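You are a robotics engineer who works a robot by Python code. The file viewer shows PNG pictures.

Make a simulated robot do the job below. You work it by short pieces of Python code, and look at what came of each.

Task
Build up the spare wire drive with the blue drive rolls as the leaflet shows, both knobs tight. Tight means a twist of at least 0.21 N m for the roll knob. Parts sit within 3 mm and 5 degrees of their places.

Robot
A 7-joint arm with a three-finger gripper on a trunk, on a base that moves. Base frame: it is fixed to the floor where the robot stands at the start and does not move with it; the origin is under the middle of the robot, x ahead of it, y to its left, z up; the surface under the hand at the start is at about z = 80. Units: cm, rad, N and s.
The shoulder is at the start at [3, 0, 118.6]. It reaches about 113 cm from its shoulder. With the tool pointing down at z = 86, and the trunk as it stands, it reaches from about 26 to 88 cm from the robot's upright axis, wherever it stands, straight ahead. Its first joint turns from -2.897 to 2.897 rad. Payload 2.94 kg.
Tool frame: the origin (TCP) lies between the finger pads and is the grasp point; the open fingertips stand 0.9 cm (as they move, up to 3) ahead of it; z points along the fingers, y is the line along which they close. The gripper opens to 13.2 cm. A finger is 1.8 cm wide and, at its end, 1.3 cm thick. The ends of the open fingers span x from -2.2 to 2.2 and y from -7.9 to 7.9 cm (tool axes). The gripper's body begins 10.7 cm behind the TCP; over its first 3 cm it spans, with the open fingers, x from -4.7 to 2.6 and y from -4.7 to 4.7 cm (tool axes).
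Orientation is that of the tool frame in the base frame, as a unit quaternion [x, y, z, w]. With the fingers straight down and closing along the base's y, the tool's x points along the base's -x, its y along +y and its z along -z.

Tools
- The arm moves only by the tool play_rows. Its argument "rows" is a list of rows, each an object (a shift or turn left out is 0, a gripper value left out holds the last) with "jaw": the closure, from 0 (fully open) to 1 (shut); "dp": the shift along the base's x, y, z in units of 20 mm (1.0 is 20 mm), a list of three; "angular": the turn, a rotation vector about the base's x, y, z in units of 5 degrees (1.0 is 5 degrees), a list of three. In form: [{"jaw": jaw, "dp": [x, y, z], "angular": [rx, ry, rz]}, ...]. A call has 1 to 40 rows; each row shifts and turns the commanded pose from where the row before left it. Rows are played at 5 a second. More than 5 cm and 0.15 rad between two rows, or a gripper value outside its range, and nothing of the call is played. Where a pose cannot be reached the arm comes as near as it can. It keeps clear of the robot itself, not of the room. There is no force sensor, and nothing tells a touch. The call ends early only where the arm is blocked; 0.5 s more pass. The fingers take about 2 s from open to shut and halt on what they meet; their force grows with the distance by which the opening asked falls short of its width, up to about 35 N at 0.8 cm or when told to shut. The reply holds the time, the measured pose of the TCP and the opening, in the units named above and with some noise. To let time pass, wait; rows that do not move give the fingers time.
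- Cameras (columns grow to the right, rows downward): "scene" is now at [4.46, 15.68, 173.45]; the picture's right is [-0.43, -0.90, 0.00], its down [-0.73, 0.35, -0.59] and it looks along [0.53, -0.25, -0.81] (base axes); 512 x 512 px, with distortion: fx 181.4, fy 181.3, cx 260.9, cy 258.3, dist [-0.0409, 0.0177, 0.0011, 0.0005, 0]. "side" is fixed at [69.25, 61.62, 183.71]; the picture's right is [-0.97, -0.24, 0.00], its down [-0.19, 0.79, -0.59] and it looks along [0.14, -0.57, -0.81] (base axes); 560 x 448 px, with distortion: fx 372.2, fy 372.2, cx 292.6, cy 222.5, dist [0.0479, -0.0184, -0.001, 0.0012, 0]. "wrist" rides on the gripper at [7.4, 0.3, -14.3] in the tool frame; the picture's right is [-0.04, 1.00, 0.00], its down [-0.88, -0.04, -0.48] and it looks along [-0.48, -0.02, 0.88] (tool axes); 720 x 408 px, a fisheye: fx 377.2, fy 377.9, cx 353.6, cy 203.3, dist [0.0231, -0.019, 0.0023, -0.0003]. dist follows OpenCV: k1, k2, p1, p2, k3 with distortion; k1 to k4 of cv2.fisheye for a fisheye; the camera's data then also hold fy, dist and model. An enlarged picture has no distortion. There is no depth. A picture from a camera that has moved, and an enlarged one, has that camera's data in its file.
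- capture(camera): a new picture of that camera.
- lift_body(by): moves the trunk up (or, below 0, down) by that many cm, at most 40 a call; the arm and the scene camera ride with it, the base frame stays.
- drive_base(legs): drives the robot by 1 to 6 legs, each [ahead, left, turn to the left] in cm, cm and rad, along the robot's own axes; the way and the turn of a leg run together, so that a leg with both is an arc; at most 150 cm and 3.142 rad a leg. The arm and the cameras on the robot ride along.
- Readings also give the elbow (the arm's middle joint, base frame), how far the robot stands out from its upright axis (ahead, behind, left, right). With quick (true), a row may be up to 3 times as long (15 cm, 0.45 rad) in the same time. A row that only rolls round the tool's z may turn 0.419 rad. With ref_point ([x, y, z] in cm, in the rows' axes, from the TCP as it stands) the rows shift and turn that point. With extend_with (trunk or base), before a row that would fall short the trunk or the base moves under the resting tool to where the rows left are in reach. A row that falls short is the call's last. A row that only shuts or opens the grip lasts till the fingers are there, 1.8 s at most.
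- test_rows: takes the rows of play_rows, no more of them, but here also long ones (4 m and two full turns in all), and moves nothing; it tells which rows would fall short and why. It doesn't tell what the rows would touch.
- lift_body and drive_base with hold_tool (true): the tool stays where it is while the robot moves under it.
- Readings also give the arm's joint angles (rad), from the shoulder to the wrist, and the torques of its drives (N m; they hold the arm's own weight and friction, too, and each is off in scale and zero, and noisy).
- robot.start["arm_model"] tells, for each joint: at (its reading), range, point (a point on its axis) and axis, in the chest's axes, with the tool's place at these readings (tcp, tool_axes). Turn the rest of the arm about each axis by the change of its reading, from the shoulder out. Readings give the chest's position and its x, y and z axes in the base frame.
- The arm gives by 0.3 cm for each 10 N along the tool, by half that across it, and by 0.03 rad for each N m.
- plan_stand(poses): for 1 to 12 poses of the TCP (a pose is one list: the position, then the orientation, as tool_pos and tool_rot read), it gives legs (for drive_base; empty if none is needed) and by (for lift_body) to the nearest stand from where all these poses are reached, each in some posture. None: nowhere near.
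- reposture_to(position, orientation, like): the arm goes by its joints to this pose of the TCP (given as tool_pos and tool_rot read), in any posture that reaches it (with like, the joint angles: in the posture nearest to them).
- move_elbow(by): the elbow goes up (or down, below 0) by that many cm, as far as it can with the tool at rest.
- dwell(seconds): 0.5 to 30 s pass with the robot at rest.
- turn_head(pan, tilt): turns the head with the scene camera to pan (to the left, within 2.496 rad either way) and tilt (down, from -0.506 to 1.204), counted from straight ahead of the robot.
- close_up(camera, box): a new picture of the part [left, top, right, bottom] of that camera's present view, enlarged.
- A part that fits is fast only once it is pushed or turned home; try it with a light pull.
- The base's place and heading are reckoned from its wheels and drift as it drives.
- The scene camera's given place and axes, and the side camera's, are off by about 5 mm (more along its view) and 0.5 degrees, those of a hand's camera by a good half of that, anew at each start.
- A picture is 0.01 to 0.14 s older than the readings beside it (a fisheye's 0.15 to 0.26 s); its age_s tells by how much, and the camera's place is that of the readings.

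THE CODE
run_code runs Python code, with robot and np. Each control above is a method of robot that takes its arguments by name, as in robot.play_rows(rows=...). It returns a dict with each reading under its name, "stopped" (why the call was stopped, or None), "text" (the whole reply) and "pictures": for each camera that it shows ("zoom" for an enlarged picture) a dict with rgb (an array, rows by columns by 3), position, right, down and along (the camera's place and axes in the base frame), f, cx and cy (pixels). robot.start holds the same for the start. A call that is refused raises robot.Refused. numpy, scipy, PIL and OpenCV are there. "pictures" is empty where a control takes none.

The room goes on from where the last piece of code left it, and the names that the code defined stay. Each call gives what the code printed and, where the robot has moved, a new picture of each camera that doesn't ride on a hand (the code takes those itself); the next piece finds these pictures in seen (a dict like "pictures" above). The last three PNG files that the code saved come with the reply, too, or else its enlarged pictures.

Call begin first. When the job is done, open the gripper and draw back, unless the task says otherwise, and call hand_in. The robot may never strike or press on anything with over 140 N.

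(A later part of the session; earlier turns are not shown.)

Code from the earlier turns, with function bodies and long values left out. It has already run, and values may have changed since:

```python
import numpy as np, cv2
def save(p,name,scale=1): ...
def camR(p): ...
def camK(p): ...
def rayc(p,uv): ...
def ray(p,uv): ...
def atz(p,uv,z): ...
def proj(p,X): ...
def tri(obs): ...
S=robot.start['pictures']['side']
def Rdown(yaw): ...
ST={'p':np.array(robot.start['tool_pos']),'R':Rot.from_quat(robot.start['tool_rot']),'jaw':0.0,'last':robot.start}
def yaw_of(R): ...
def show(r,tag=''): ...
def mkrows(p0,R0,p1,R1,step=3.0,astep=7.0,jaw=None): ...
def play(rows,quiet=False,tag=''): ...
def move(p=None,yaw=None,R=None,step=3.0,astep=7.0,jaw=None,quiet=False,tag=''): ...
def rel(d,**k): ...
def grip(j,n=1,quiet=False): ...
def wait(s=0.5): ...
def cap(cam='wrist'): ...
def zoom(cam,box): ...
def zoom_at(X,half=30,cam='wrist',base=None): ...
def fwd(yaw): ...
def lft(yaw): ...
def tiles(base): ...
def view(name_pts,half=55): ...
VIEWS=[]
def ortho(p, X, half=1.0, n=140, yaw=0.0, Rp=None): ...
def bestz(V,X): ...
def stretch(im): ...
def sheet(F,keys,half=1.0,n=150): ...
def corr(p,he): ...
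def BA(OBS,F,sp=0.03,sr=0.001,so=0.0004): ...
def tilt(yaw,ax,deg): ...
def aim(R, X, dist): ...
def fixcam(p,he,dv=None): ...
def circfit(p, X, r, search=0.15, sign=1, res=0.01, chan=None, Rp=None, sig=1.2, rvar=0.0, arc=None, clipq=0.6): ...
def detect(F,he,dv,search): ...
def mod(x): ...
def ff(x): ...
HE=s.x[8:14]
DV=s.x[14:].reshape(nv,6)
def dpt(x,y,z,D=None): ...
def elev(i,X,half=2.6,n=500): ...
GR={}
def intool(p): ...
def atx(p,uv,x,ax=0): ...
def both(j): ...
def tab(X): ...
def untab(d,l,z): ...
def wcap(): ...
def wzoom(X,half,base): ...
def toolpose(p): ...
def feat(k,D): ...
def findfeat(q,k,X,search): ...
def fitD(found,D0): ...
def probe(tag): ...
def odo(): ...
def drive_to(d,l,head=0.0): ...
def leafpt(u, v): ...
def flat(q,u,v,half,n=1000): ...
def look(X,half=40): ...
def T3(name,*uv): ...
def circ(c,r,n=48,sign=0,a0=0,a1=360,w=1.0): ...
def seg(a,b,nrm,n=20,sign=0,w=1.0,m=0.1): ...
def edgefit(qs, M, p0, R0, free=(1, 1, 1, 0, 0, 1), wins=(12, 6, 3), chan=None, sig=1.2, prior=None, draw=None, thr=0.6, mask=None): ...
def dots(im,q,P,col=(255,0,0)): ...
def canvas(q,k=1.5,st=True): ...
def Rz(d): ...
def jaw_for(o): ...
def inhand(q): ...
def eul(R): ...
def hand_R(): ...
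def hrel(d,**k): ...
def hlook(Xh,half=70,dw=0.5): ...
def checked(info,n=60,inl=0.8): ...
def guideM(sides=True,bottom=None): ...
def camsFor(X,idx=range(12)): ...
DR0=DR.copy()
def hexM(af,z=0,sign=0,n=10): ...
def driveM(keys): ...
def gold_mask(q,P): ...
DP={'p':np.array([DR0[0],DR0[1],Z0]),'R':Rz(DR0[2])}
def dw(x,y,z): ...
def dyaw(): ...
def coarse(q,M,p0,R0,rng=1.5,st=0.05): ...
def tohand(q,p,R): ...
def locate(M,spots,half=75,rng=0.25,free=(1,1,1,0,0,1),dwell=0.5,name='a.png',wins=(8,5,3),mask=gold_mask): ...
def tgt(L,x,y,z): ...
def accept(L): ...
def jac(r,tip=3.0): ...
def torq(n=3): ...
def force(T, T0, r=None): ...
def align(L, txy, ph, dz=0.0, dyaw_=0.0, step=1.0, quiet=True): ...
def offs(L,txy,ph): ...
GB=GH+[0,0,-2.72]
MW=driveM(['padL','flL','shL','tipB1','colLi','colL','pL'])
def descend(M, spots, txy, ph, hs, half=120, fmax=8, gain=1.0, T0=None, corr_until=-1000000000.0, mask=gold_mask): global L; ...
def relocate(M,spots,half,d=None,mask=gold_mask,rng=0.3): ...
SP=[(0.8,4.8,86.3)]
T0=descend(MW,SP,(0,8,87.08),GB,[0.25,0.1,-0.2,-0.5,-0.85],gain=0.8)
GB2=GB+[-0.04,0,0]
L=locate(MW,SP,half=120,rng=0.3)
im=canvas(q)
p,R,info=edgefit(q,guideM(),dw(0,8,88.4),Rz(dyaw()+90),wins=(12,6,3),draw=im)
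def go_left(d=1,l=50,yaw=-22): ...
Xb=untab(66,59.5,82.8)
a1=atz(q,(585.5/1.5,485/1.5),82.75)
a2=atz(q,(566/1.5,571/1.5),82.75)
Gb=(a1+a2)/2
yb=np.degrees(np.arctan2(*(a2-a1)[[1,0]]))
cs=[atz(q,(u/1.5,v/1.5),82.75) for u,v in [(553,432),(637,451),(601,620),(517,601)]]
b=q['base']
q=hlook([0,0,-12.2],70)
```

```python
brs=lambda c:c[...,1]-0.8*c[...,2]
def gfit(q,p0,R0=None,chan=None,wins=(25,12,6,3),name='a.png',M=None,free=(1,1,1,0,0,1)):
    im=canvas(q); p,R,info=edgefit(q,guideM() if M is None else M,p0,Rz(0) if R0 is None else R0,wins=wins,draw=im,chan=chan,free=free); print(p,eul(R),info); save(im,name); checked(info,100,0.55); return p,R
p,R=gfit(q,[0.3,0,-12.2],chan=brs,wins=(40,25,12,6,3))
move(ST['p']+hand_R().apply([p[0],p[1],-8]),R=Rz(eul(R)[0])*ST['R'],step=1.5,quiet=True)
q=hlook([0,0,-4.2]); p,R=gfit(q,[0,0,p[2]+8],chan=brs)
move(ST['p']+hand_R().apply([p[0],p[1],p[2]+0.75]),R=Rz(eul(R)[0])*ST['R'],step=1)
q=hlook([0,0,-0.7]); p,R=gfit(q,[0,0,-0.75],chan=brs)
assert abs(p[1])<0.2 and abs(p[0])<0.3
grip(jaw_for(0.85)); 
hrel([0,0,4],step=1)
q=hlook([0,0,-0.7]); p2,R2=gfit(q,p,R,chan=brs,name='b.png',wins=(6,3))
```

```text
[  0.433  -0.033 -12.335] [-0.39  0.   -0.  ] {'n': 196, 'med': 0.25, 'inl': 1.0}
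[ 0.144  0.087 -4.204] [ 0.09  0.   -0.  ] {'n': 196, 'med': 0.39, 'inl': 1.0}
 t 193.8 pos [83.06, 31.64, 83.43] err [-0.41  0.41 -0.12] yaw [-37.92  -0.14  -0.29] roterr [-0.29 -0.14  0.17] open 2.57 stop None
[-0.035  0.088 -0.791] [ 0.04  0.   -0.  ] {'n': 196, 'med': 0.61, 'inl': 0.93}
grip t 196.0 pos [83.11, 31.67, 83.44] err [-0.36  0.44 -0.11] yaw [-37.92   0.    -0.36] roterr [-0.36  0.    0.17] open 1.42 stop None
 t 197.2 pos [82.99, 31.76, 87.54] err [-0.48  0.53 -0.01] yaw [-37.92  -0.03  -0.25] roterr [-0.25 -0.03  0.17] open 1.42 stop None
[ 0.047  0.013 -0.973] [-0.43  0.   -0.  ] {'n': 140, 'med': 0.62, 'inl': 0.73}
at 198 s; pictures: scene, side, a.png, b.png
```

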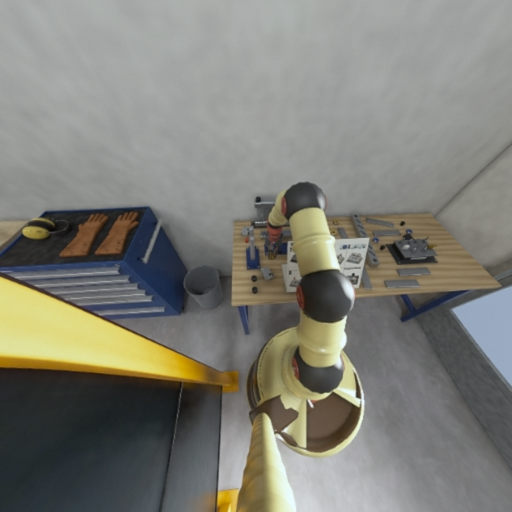

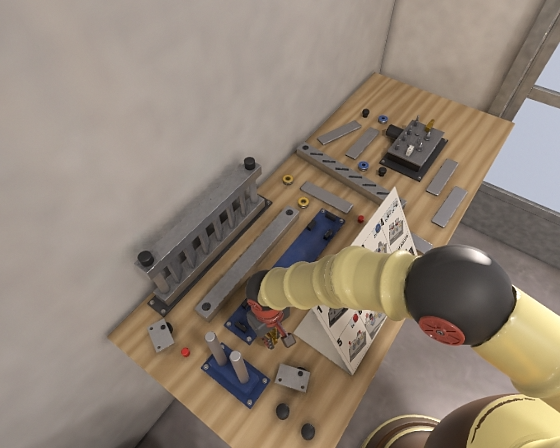

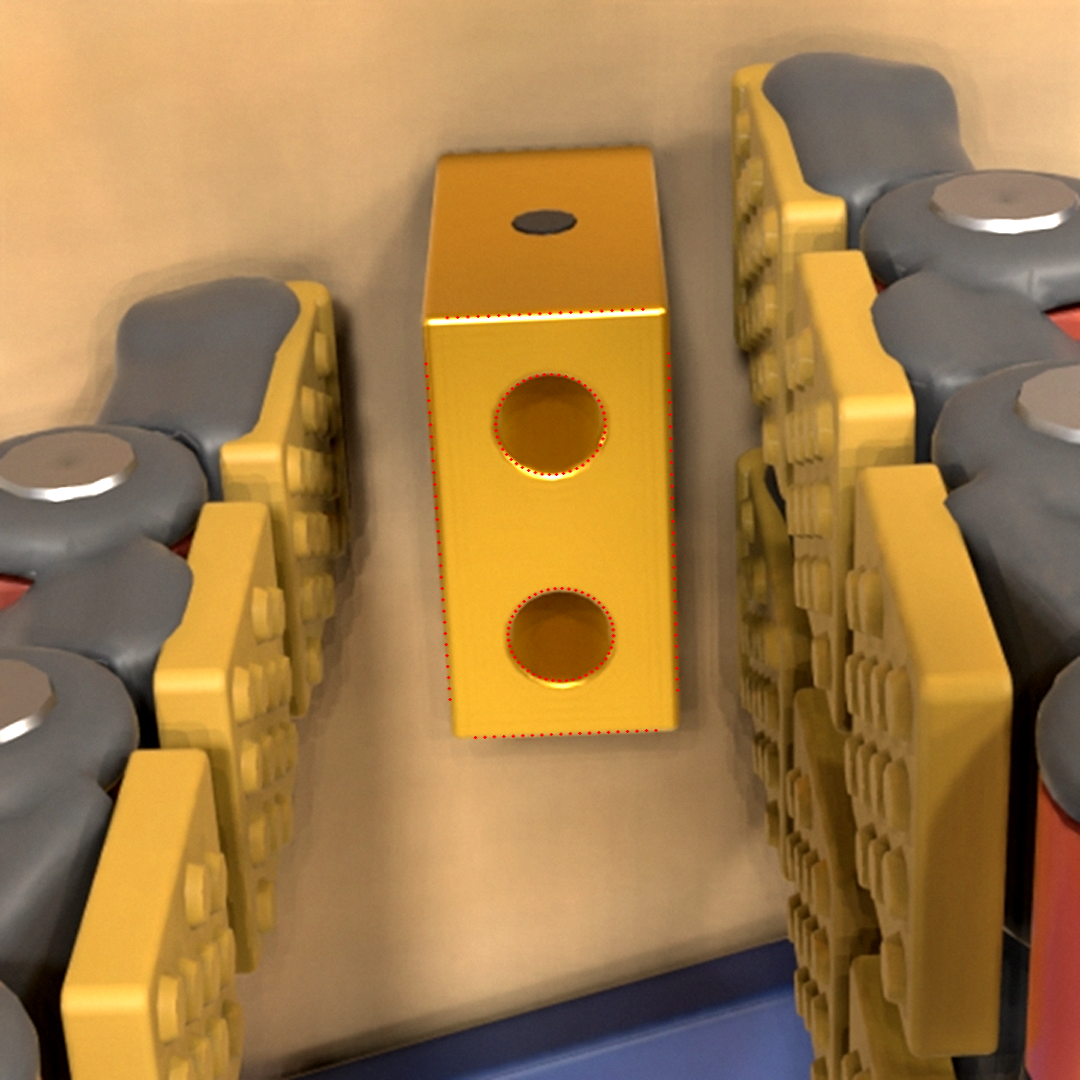

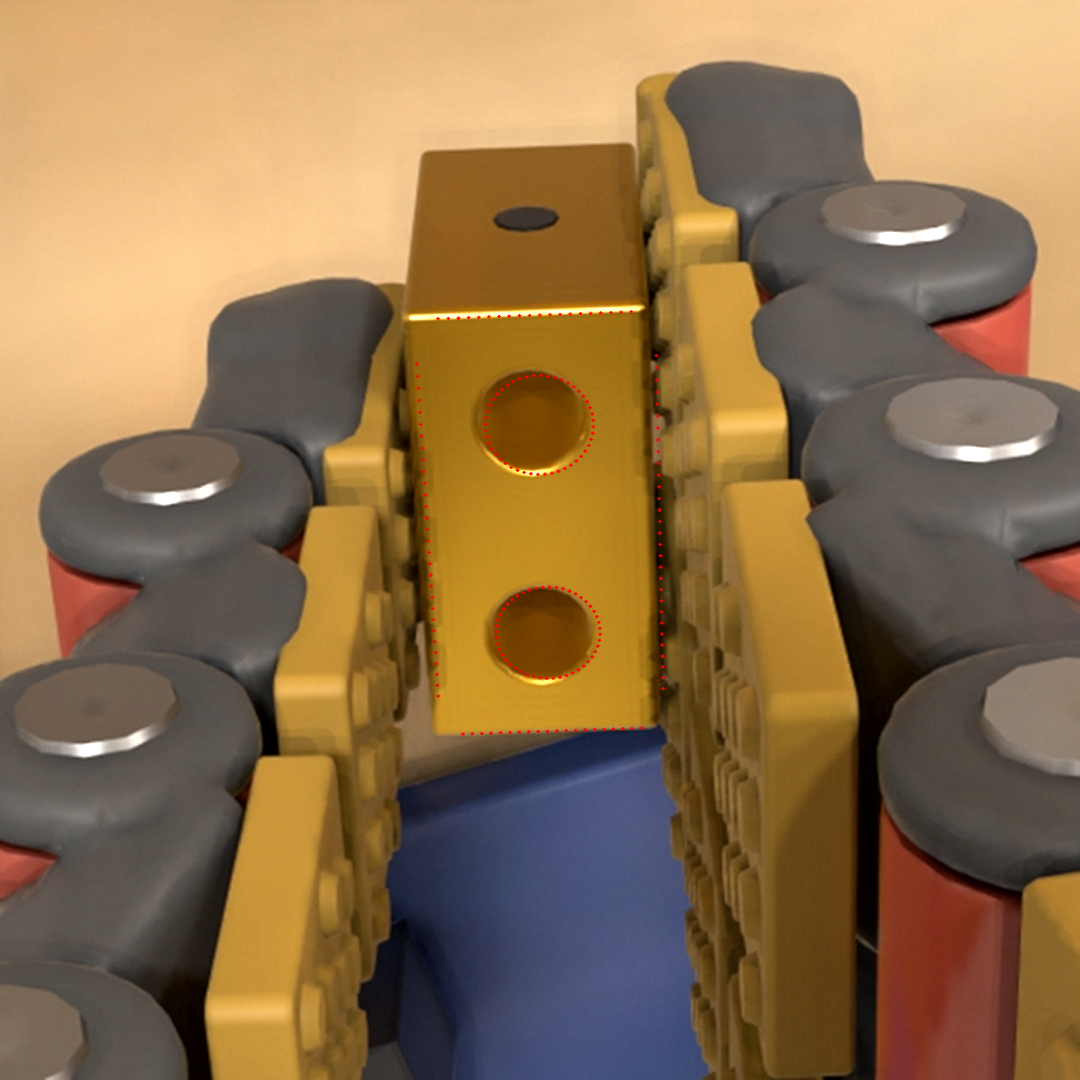

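```python
def go_right(yaw,d=1,l=-12):
    rel([0,0,118-ST['p'][2]],quiet=True)
    o=tab(np.r_[odo()[:2],0]); move(untab(o[0]+43,o[1]+3,118),yaw=yaw,quiet=True)
    drive_to(d,l)
go_right(68.4)
GB=np.array([-0.07,-0.02,-3.49])
move(dw(0,0,110),yaw=68.4,quiet=True)
move(dw(0,0,97),yaw=68.4)
MB=driveM(['padR','flR','shR','colRi','colLi','colR','pLi'])
SPB=[(0.8,-3,86.3)]
L=locate(MB,SPB,half=100,rng=1.6); print(L['p'],eul(L['R']),L['info'],offs(L,(0,0,87.08),GB),eul(L['Rh']))
```

```text
drive t 209.2 pos [37.54, -23.14, 117.97] err [-0.38  0.4  -0.03] yaw [68.97  0.1   0.35] roterr [0.35 0.1  0.23] open 1.42 stop None
base [ -3.22  -10.67    0.016] [  0.953 -11.104   0.   ] [46.8, 29.7, 27.4, 27.0]
 t 214.4 pos [48.52, -56.25, 96.89] err [-0.57  0.24 -0.27] yaw [68.65  0.16  0.03] roterr [0.03 0.16 0.25] open 1.42 stop None
[ 50.282 -56.472  85.794] [-20.83   0.    -0.  ] {'n': 225, 'med': 0.22, 'inl': 0.9} (array([ 0.673, -1.626]), 6.3) [-89.42   0.12  -0.29]
at 215 s; pictures: scene, side, a.png
```

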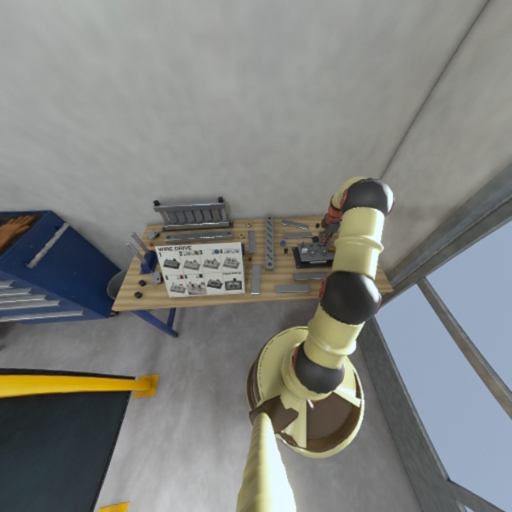

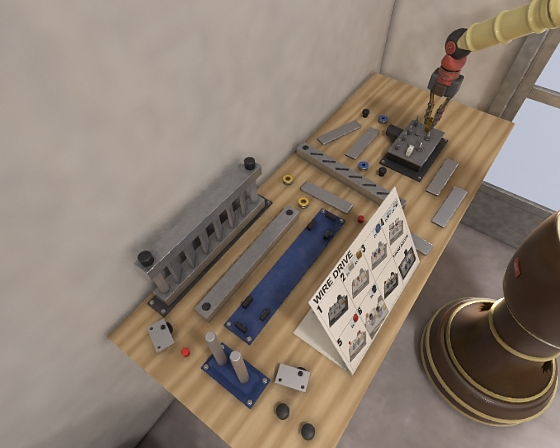

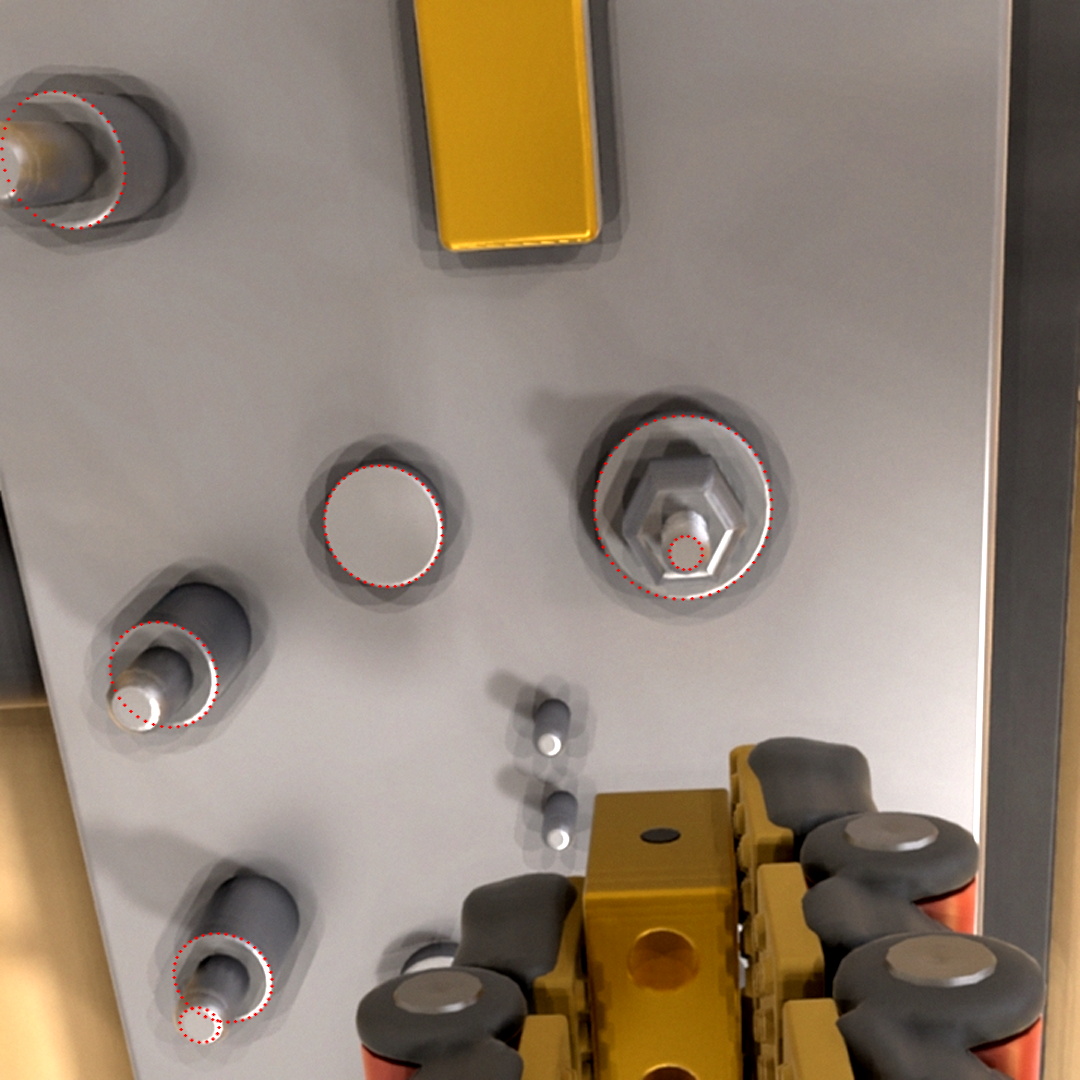

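```python
accept(L); TB=(0,0,87.08)
e,h=offs(L,TB,GB); align(L,TB,GB,dz=-(h-2.5),dyaw_=eul(L['Rh'])[0]+90+0.15)
MB=driveM(['padR','flR','shR','colRi','colLi','pLi']); SPB=[(1.3,-2.2,86.3)]
L=locate(MB,SPB,half=110,rng=0.4); accept(L); checked(L['info'],100,0.7)
e,h=offs(L,TB,GB); align(L,TB,GB,dz=-(h-0.7))
L=locate(MB,SPB,half=115,rng=0.4); accept(L); checked(L['info'],100,0.7)
T0=descend(MB,SPB,TB,GB,[0.4,0.15,-0.15,-0.5,-0.9,-1.25,-1.45,-1.62,-1.75],gain=0.7,fmax=9)
save(zoom_at(dw(0,0,88),22,'side'),'c.png',1.5)
```

```text
off [ 0.673 -1.626] height 6.3 yaw [-89.42   0.12  -0.29] {'n': 225, 'med': 0.22, 'inl': 0.9}
  off [-0.221  0.104] height 2.727 yaw [-90.39   0.21   0.06] {'n': 196, 'med': 0.31, 'inl': 0.9}
want 0.4 got (array([0.02 , 0.072]), 0.397) rot [-90.4    0.28  -0.04] F [0. 0. 0.] {'n': 192, 'med': 0.33, 'inl': 0.9} open 1.42
want 0.15 got (array([ 0.052, -0.022]), 0.199) rot [-90.42   0.22  -0.12] F [-0.1  0.   0. ] {'n': 194, 'med': 0.29, 'inl': 0.91} open 1.42
want -0.15 got (array([-0.006, -0.062]), -0.167) rot [-90.42   0.38  -0.12] F [ 1.5 -0.3  0.3] {'n': 192, 'med': 0.29, 'inl': 0.91} open 1.42
want -0.5 got (array([-0.06 , -0.036]), -0.544) rot [-90.39   0.49   0.  ] F [ 2.8 -0.9 -0.1] {'n': 194, 'med': 0.33, 'inl': 0.89} open 1.42
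want -0.9 got (array([-0.061, -0.048]), -0.773) rot [-90.41   0.67  -0.11] F [ 4.7 -0.   1.3] {'n': 193, 'med': 0.33, 'inl': 0.88} open 1.42
want -1.25 got (array([-0.06 ,  0.039]), -1.334) rot [-90.4    0.45  -0.05] F [4.9 0.  1.2] {'n': 188, 'med': 0.29, 'inl': 0.87} open 1.42
want -1.45 got (array([-0.064,  0.035]), -1.414) rot [-90.41   0.68  -0.13] F [ 7.6 -0.3  2. ] {'n': 187, 'med': 0.31, 'inl': 0.84} open 1.42
want -1.62 got (array([-0.061,  0.026]), -1.487) rot [-90.42   0.63   0.06] F [ 8.4 -1.3  3.8] {'n': 185, 'med': 0.33, 'inl': 0.89} open 1.42
want -1.75 got (array([-0.059,  0.024]), -1.503) rot [-90.41   0.69   0.04] F [ 9.1 -0.1  8.8] {'n': 185, 'med': 0.3, 'inl': 0.88} open 1.42
force limit
at 235 s; pictures: scene, side, a.png, c.png
```

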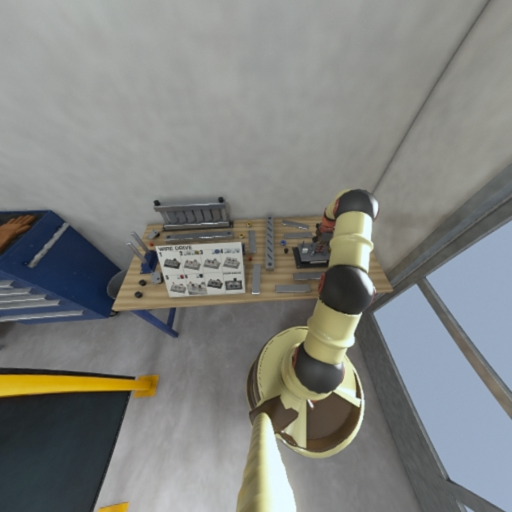

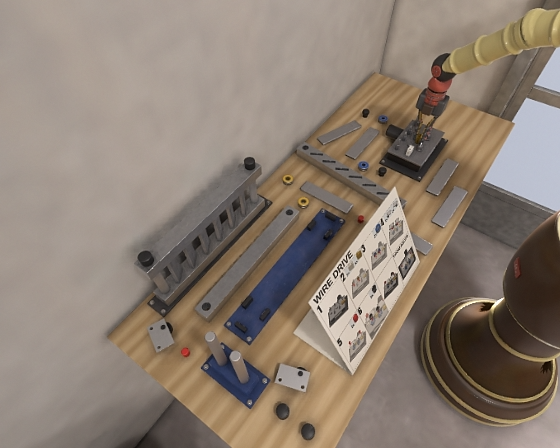

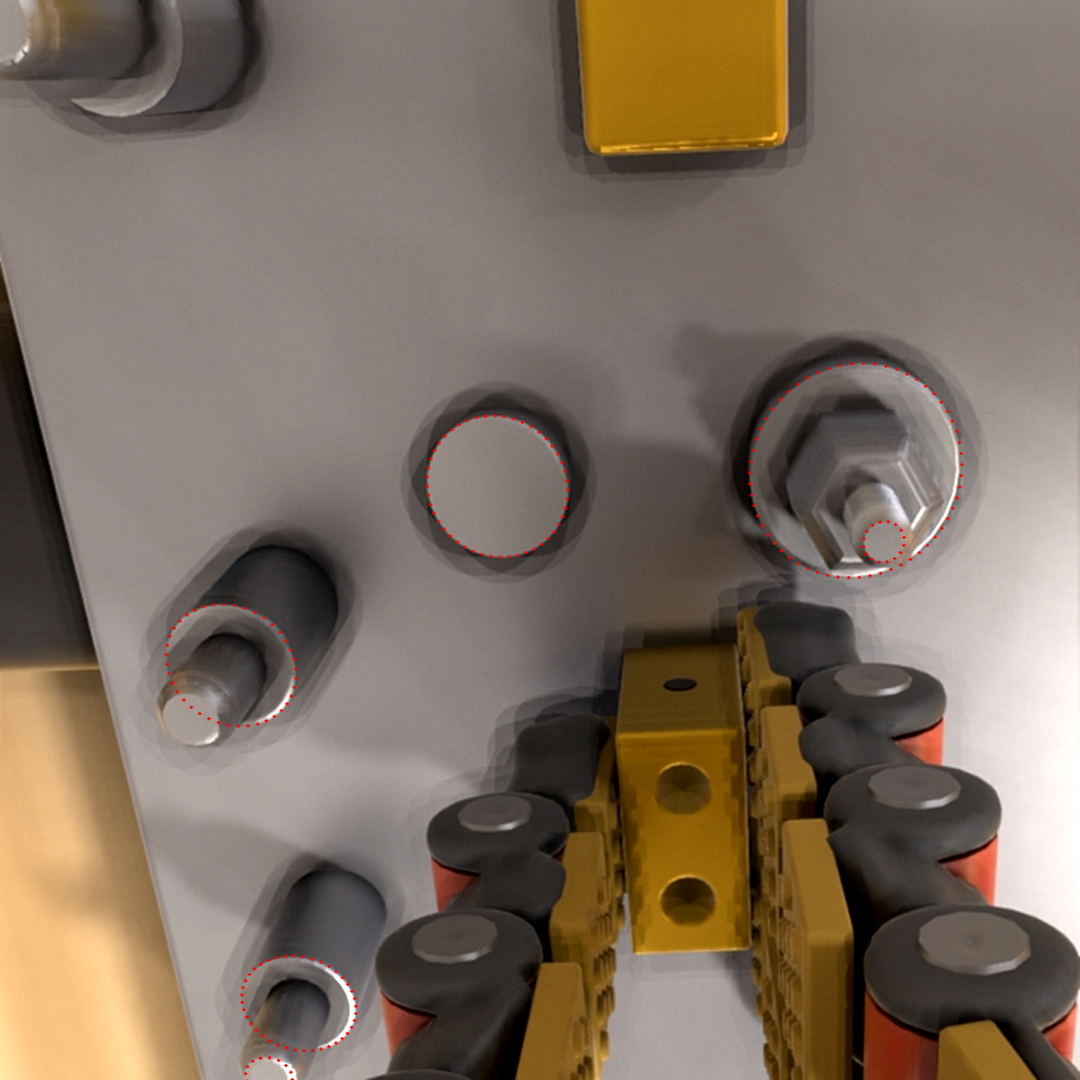

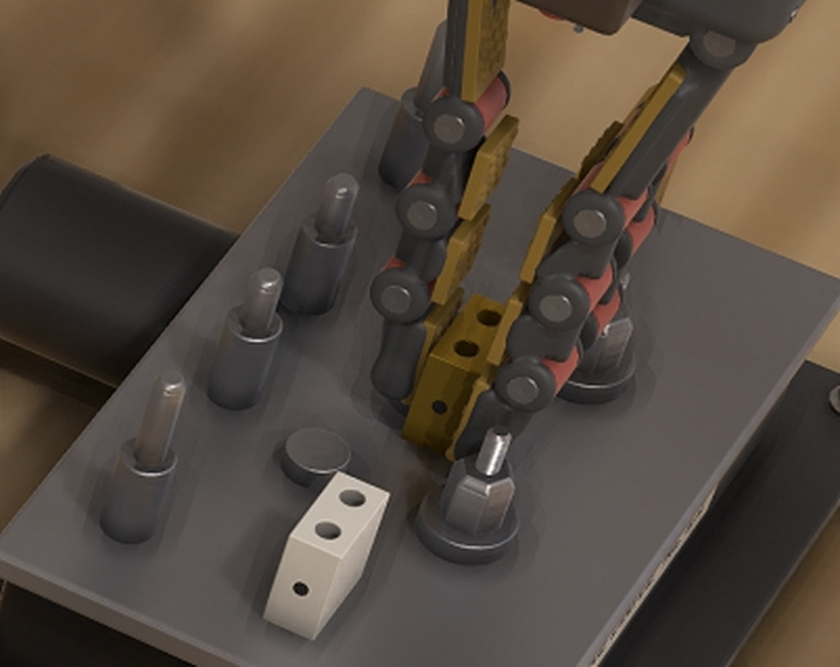

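```python
hrel([0.15,0,0.25],quiet=True); print(force(torq(2),T0)); grip(jaw_for(2.3))
rel([0,0,6],step=1.0)
L=locate(MB,SPB,half=110,rng=0.5); accept(L)
q=wzoom(dw(0,0,88.4),45,L['b']); im=canvas(q); p,R,info=edgefit(q,guideM(),dw(0,0,88.4),Rz(dyaw()+90),wins=(12,6,3),draw=im,chan=brs); print(DP['R'].inv().apply(p-DP['p']),eul(R)[0]-dyaw(),info); save(im,'a.png')
# loose parts, in the drive's frame, from the first views
def todrive0(X): return Rz(-DR0[2]).apply(np.array(X)-[DR0[0],DR0[1],0])
vb=[fixcam(V['base'],HE,DV[i]) for i,V in enumerate(VIEWS)]
def tv(*a): 
    X,res=tri([(vb[i],(u/1.5,v/1.5)) for i,u,v in a]); return todrive0(X),res
LOOSE={'roll1':tv((0,699,306),(2,596,466),(3,395,443),(4,866,128)),'roll2':tv((0,377,385),(1,427,454),(3,239,116),(4,630,440)),'knob1':tv((0,701,229),(2,658,415),(3,478,440),(4,803,53)),'knob2':tv((0,403,452),(1,453,521),(3,151,152),(4,700,479))}
for k,v in LOOSE.items(): print(k,v)
grip(jaw_for(6),quiet=True)
rel([0,0,6],quiet=True)
X1=dw(*LOOSE['roll1'][0]); RV=[]
move(X1+[0,0,15]-1*fwd(68),yaw=68); RV.append(look(X1,50))
move(X1+[0,0,15]-4*fwd(-22),yaw=-22); RV.append(look(X1,50))
save(np.hstack([canvas(q,1) for q in RV]),'b.png'); save(RV[1]['base'],'c.png',1.5)
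```

```text
[ 6.1 -0.7  4.9]
grip t 236.9 pos [50.23, -56.47, 88.93] err [-0.43  0.18  0.02] yaw [69.48  0.1   0.35] roterr [0.35 0.1  0.35] open 2.26 stop None
 t 238.4 pos [50.4, -56.31, 94.95] err [-0.26  0.34  0.04] yaw [69.54  0.01  0.41] roterr [0.41 0.01 0.41] open 2.26 stop None
[0.029 0.041 2.559] 90.41 {'n': 196, 'med': 0.77, 'inl': 0.76}
roll1 (array([12.378, 18.959, 81.524]), array([0.12 , 0.023, 0.079, 0.053]))
roll2 (array([18.95 , -9.82 , 81.664]), array([0.065, 0.061, 0.028, 0.02 ]))
knob1 (array([ 5.058, 18.297, 82.087]), array([0.02 , 0.041, 0.072, 0.09 ]))
knob2 (array([26.724, -8.647, 82.293]), array([0.096, 0.121, 0.093, 0.036]))
 t 243.4 pos [67.78, -43.75, 96.31] err [-0.34  0.22 -0.18] yaw [68.24  0.32  0.47] roterr [0.47 0.32 0.24] open 5.96 stop None
 t 247.0 pos [64.29, -41.27, 96.62] err [-0.5   0.28  0.13] yaw [-21.79  -0.13   0.09] roterr [ 0.09 -0.13  0.21] open 5.96 stop None
at 247 s; pictures: scene, side, a.png, b.png, c.png
```

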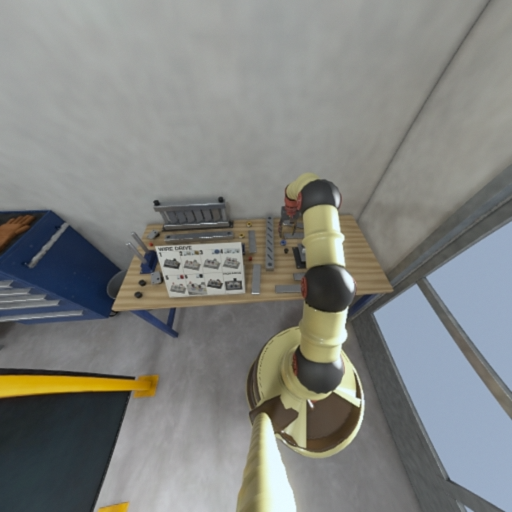

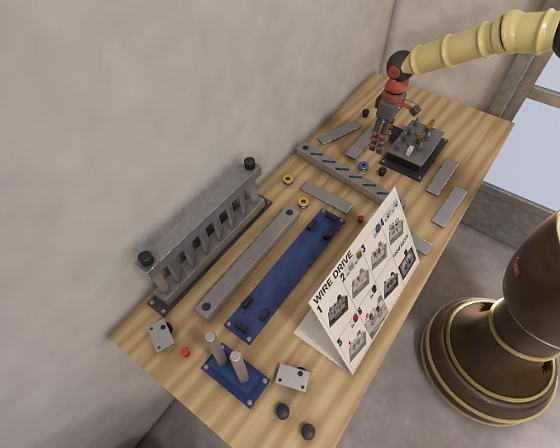

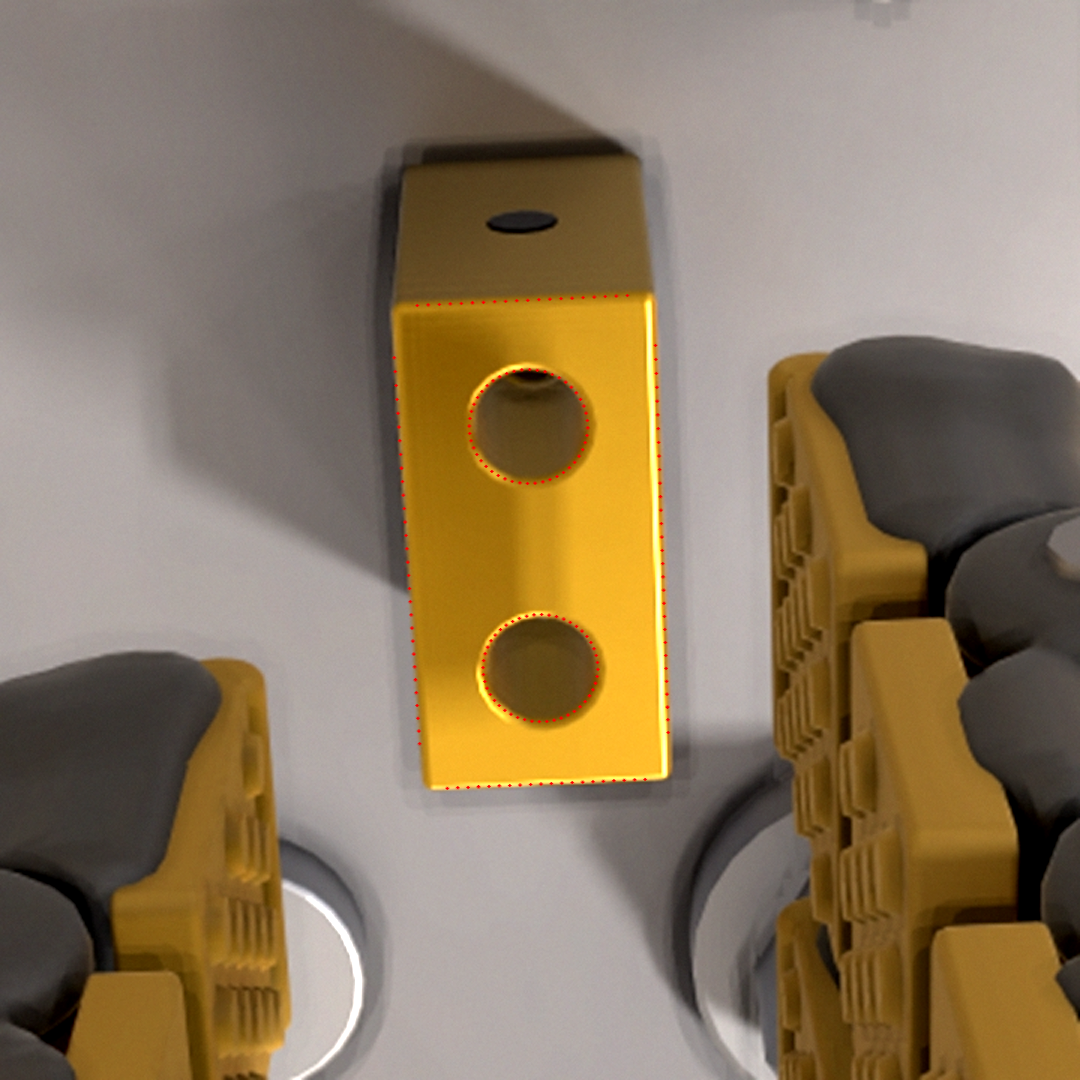

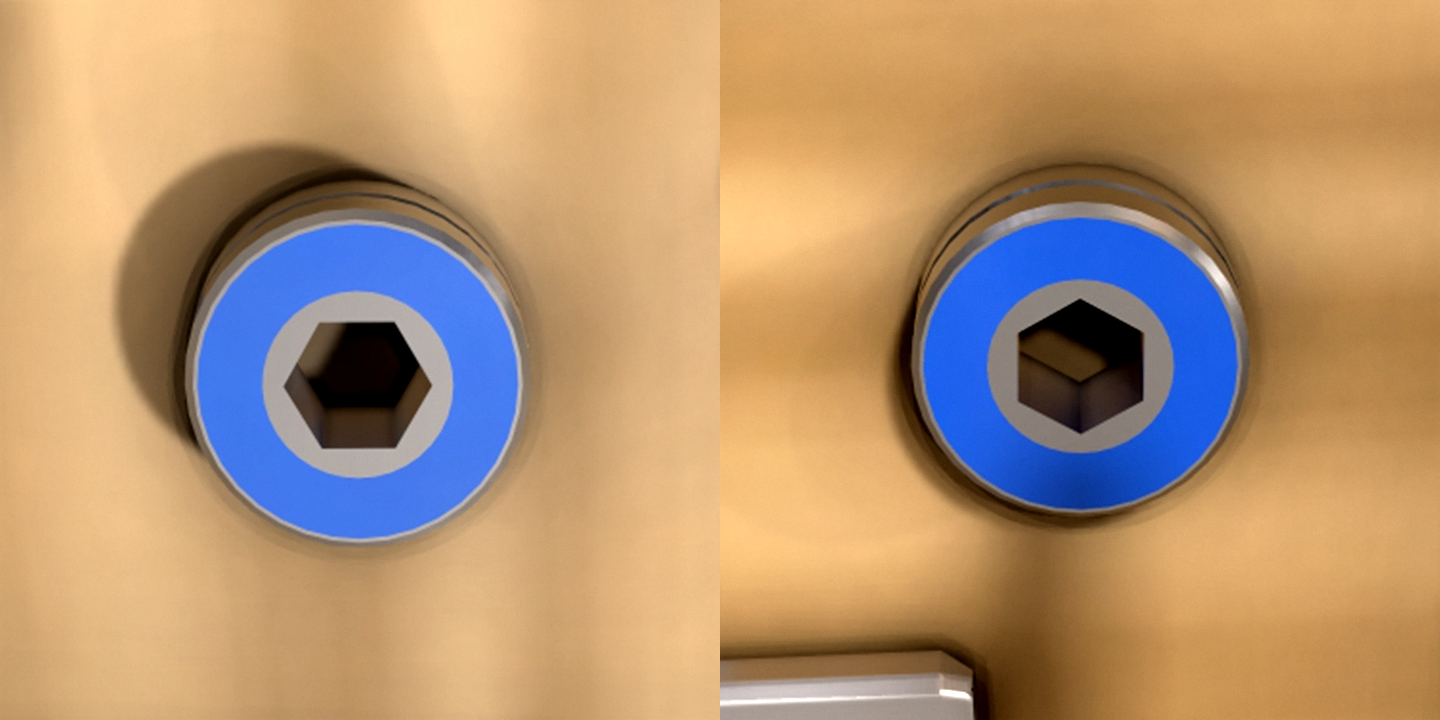

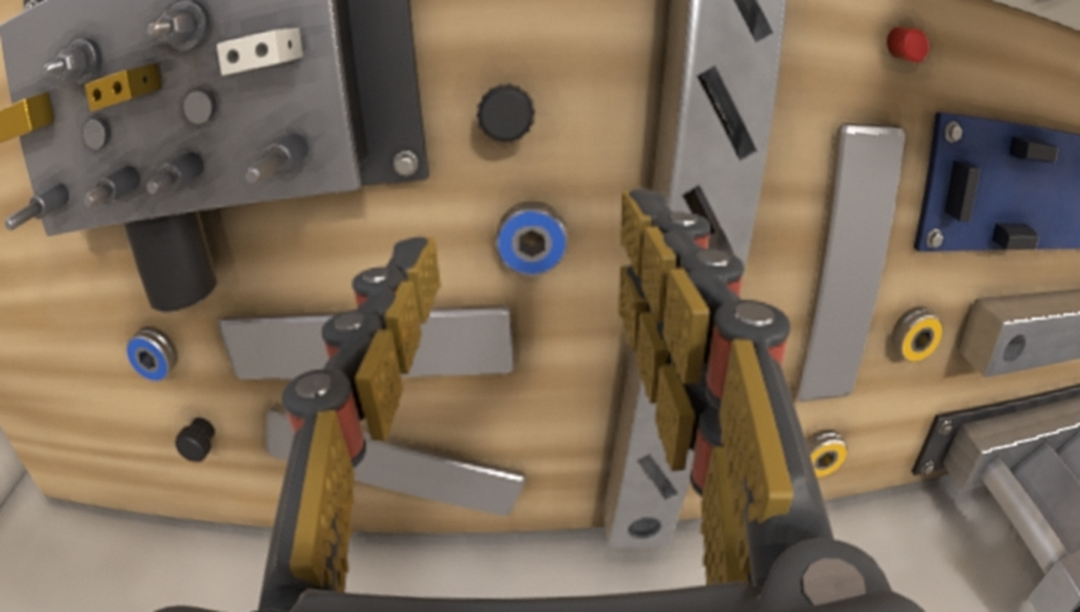

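```python
blue=lambda c:c[...,2]-c[...,0]
X,res=tri([(RV[0],(358,384.5)),(RV[1],(360.5,366))]); print(X,res,X1)
for q in RV:
    c,r1,_=circfit(q,X,1.15,0.2,sign=-1,chan=blue,rvar=0.08,res=0.015); c2,r2,_=circfit(q,X,1.9,0.2,sign=1,chan=blue,rvar=0.05,res=0.015); print(c,r1,c2,r2)
hx=[atz(RV[0],u,X[2]) for u in [(284,386),(320,321),(395,321),(432,385),(396,448),(323,448)]]
print([round(np.linalg.norm(hx[i]-hx[i+3]),3) for i in range(3)],[np.degrees(np.arctan2(*(hx[i]-hx[i+3])[[1,0]]))%60 for i in range(3)],dyaw()%60)
print('outer',np.linalg.norm(atz(RV[0],(186,380),X[2]-0.1)-atz(RV[0],(527,380),X[2]-0.1)))
q=RV[1]; d=fwd(-22); e1=-lft(-22)
im=stretch(ortho(q,X-2.0*d+[0,0,-0.8],1.6,640,Rp=(e1,np.array([0,0,-1.])))).copy()
for k in range(-8,9): v=320+k*40; cv2.line(im,(0,v),(60,v),(255,0,0),1); cv2.putText(im,f'{-0.8-k*0.2:.1f}',(62,v+4),0,0.4,(255,0,0),1)
save(im,'a.png')
for j,a,b_ in [(0.75,(261,306),(452,224)),(0.85,(297,306),(414,227))]:
    q=intool(GR[j][4]); print(j,atx(q,a,0.9),atx(q,b_,2.2))
```

```text
[ 68.534 -42.99   81.546] [0.067 0.067] [ 68.495 -43.047  81.494]
[ 68.606 -42.942  81.546] 1.1123152925901116 [ 68.608 -42.943  81.546] 1.8696298526991835
[ 68.484 -43.03   81.546] 1.106772931127043 [ 68.484 -43.03   81.546] 1.861471899621086
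[np.float64(1.727), np.float64(1.75), np.float64(1.737)] [np.float64(36.11429549826899), np.float64(35.776379704174914), np.float64(36.398760377651655)] 39.17
outer 3.9890365558607632
0.75 [ 0.9   -1.653  2.71 ] [2.2   1.687 2.772]
0.85 [ 0.9   -1.019  2.637] [2.2   1.044 2.701]
at 247 s; pictures: a.png
```

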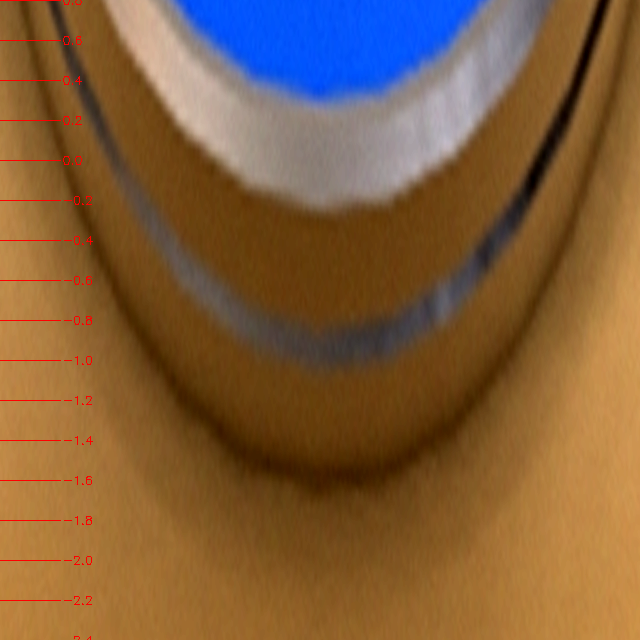

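```python
MR=np.vstack([circ((0,0,0),1.108,60,-1),circ((0,0,0),1.862,90,1)])
def rollfit(q,p0,yaw0=30,rng=0.5,name='a.png',free=(1,1,1,0,0,0),R0=None):
    im=canvas(q); p0=np.array(p0,float)
    c,_,_=circfit(q,p0,1.108,rng,sign=-1,chan=blue,res=0.02)
    p,R,info=edgefit(q,MR,c,Rz(0) if R0 is None else R0,free=free,wins=(14,8,4,3),chan=blue,draw=im,thr=2)
    best=None
    for y0 in (yaw0-20,yaw0,yaw0+20):
        p2,R2,i2=edgefit(q,hexM(1.5,sign=-1,n=12),p,R*Rz(y0),free=(0,0,0,0,0,1),wins=(12,6,3),thr=2)
        sc=i2['n']*np.nan_to_num(i2['inl'])
        if best is None or sc>best[0]: best=(sc,R2,i2)
    dots(im,q,p+best[1].apply(hexM(1.5,n=12)[:,:3]),(255,255,0)); save(im,name)
    yh=(eul(best[1])[0]-yaw0+30)%60-30+yaw0
    print('roll',p,eul(R),'hex',round(yh,2),info,best[2]); checked(info,80,0.7); return p,yh,R
Xr=np.array([68.55,-42.98,81.55])
move(Xr+[0.4,-0.25,12],yaw=66.1,quiet=True); grip(jaw_for(5.0),quiet=True)
q=hlook([0,0,-12],70); p,yh,_=rollfit(q,[0,0,-12],rng=0.8)
move(ST['p']+hand_R().apply([p[0],p[1],p[2]+4.5]),R=Rz(yh-30)*ST['R'],step=1.5,quiet=True)
q=hlook([0,0,-4.5],80); p,yh,_=rollfit(q,[0,0,-4.5])
hrel([p[0],p[1],p[2]+1.9],step=1,quiet=True)
q=hlook([0,0,-1.9],85); p,yh,_=rollfit(q,[0,0,-1.9]); T0=torq(2)
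for i in range(6):
    hrel([0,0,-0.15],quiet=True); F=force(torq(2),T0)
    q=hlook([0,0,-1.5],85,dw=0); p,yh,_=rollfit(q,p+[0,0,0.1]); print(F,ST['p'],ST['last']['opening'])
    if F[2]>3: break
save(q['base'],'b.png',1.5)
```

```text
roll [  0.019  -0.178 -11.969] [ 0.  0. -0.] hex 27.9 {'n': 150, 'med': 0.1, 'inl': 1.0} {'n': 72, 'med': 0.49, 'inl': 1.0}
roll [ 0.111  0.07  -4.485] [ 0.  0. -0.] hex 31.51 {'n': 150, 'med': 0.19, 'inl': 1.0} {'n': 72, 'med': 0.14, 'inl': 1.0}
roll [-0.002  0.007 -1.853] [ 0.  0. -0.] hex 31.54 {'n': 150, 'med': 0.2, 'inl': 1.0} {'n': 72, 'med': 0.15, 'inl': 1.0}
roll [-0.023  0.006 -1.719] [ 0.  0. -0.] hex 31.53 {'n': 150, 'med': 0.18, 'inl': 1.0} {'n': 72, 'med': 0.16, 'inl': 1.0}
[0.  0.  0.1] [ 69.105 -43.154  83.347] 4.93
roll [-0.005 -0.019 -1.564] [ 0.  0. -0.] hex 31.54 {'n': 150, 'med': 0.18, 'inl': 1.0} {'n': 72, 'med': 0.17, 'inl': 1.0}
[0.  0.1 0.3] [ 69.105 -43.154  83.197] 4.93
roll [-0.067  0.027 -1.451] [ 0.  0. -0.] hex 31.52 {'n': 150, 'med': 0.21, 'inl': 1.0} {'n': 72, 'med': 0.16, 'inl': 1.0}
[-0.1  0.1  0.1] [ 69.105 -43.154  83.047] 4.93
roll [-0.051  0.004 -1.373] [ 0.  0. -0.] hex 31.54 {'n': 150, 'med': 0.19, 'inl': 1.0} {'n': 72, 'med': 0.17, 'inl': 1.0}
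[0.6 0.3 3.1] [ 69.105 -43.154  82.897] 4.93
at 262 s; pictures: scene, side, a.png, b.png
```

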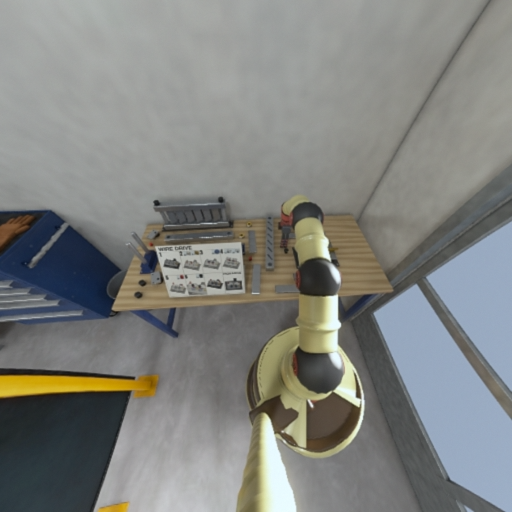

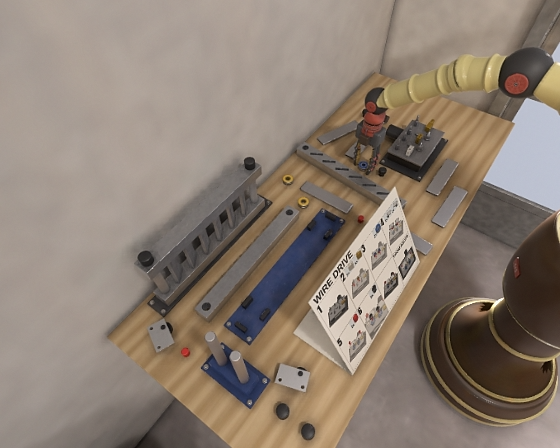

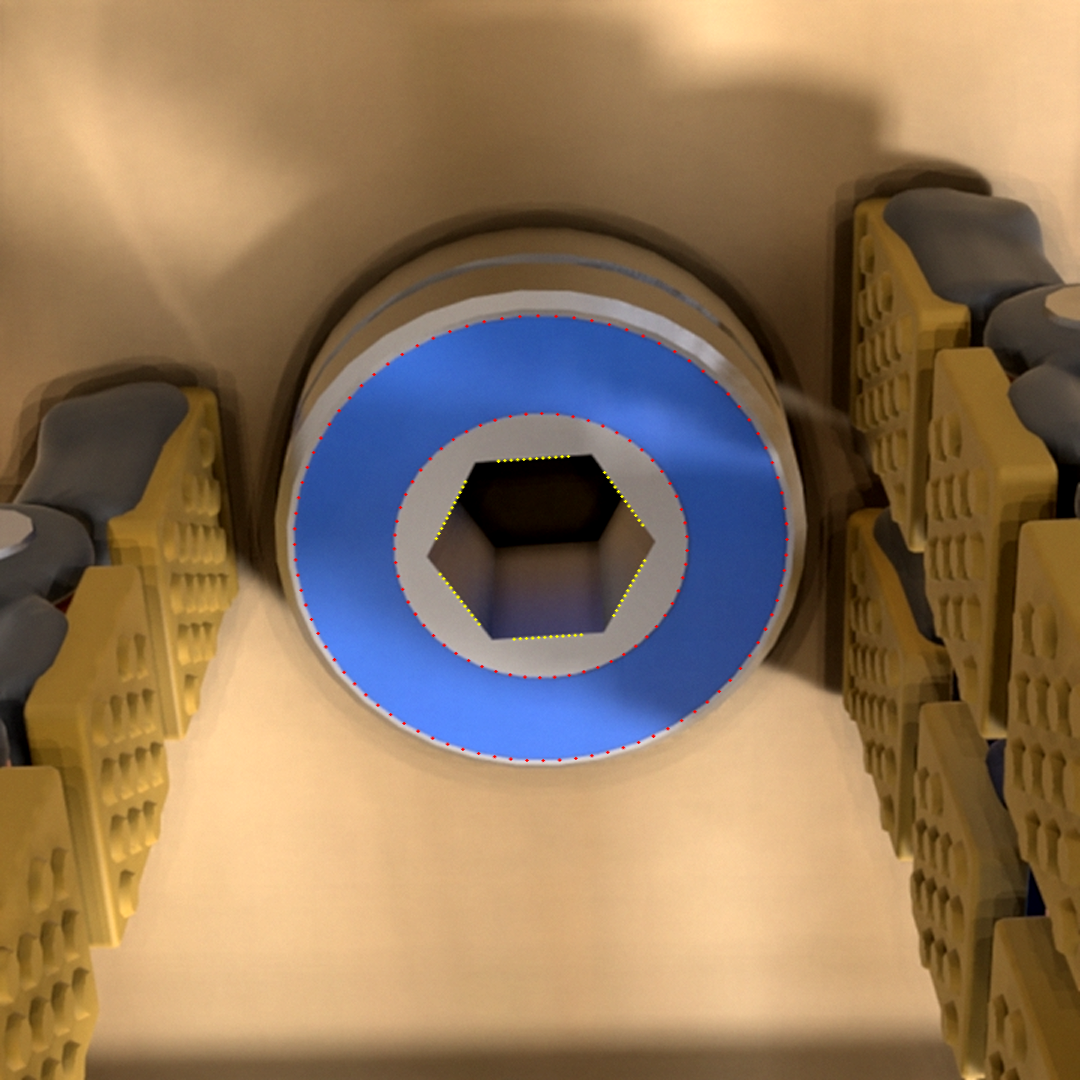

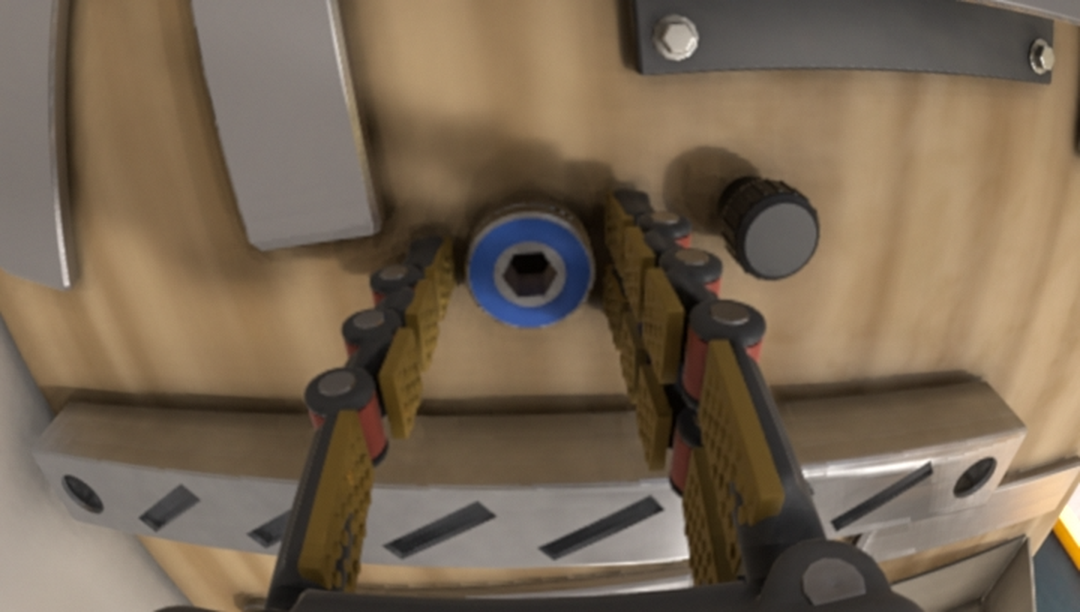

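```python
hrel([0,0,0.34],quiet=True)
q=hlook([0,0,-1.6],85); p,yh,_=rollfit(q,[0,0,-1.62])
grip(jaw_for(3.3))
q=hlook([0,0,-1.6],85); p,yh,_=rollfit(q,p)
hrel([0,0,5],step=1)
q=hlook([0,0,-1.6],85); p,yh,_=rollfit(q,p); rollfit(q,p,free=(1,1,1,1,1,0),name='b.png')
```

```text
roll [-0.071  0.009 -1.524] [ 0.  0. -0.] hex 31.53 {'n': 150, 'med': 0.18, 'inl': 1.0} {'n': 72, 'med': 0.15, 'inl': 1.0}
grip t 264.6 pos [68.75, -42.71, 82.98] err [-0.36  0.44 -0.26] yaw [64.42 -0.05  0.57] roterr [ 0.57 -0.05  0.42] open 3.89 stop None
roll [-0.1    0.01  -1.513] [ 0.  0. -0.] hex 31.66 {'n': 150, 'med': 0.23, 'inl': 1.0} {'n': 72, 'med': 0.22, 'inl': 1.0}
 t 266.5 pos [68.61, -42.79, 88.26] err [-0.5   0.36  0.02] yaw [64.42 -0.05  0.57] roterr [ 0.57 -0.05  0.42] open 3.89 stop None
roll [-0.099  0.01  -1.516] [ 0.  0. -0.] hex 31.55 {'n': 150, 'med': 0.23, 'inl': 1.0} {'n': 40, 'med': 0.15, 'inl': 1.0}
roll [-0.112  0.011 -1.489] [ 0.    0.48 -0.29] hex 31.36 {'n': 150, 'med': 0.19, 'inl': 1.0} {'n': 40, 'med': 0.19, 'inl': 1.0}
at 267 s; pictures: scene, side, a.png, b.png
```

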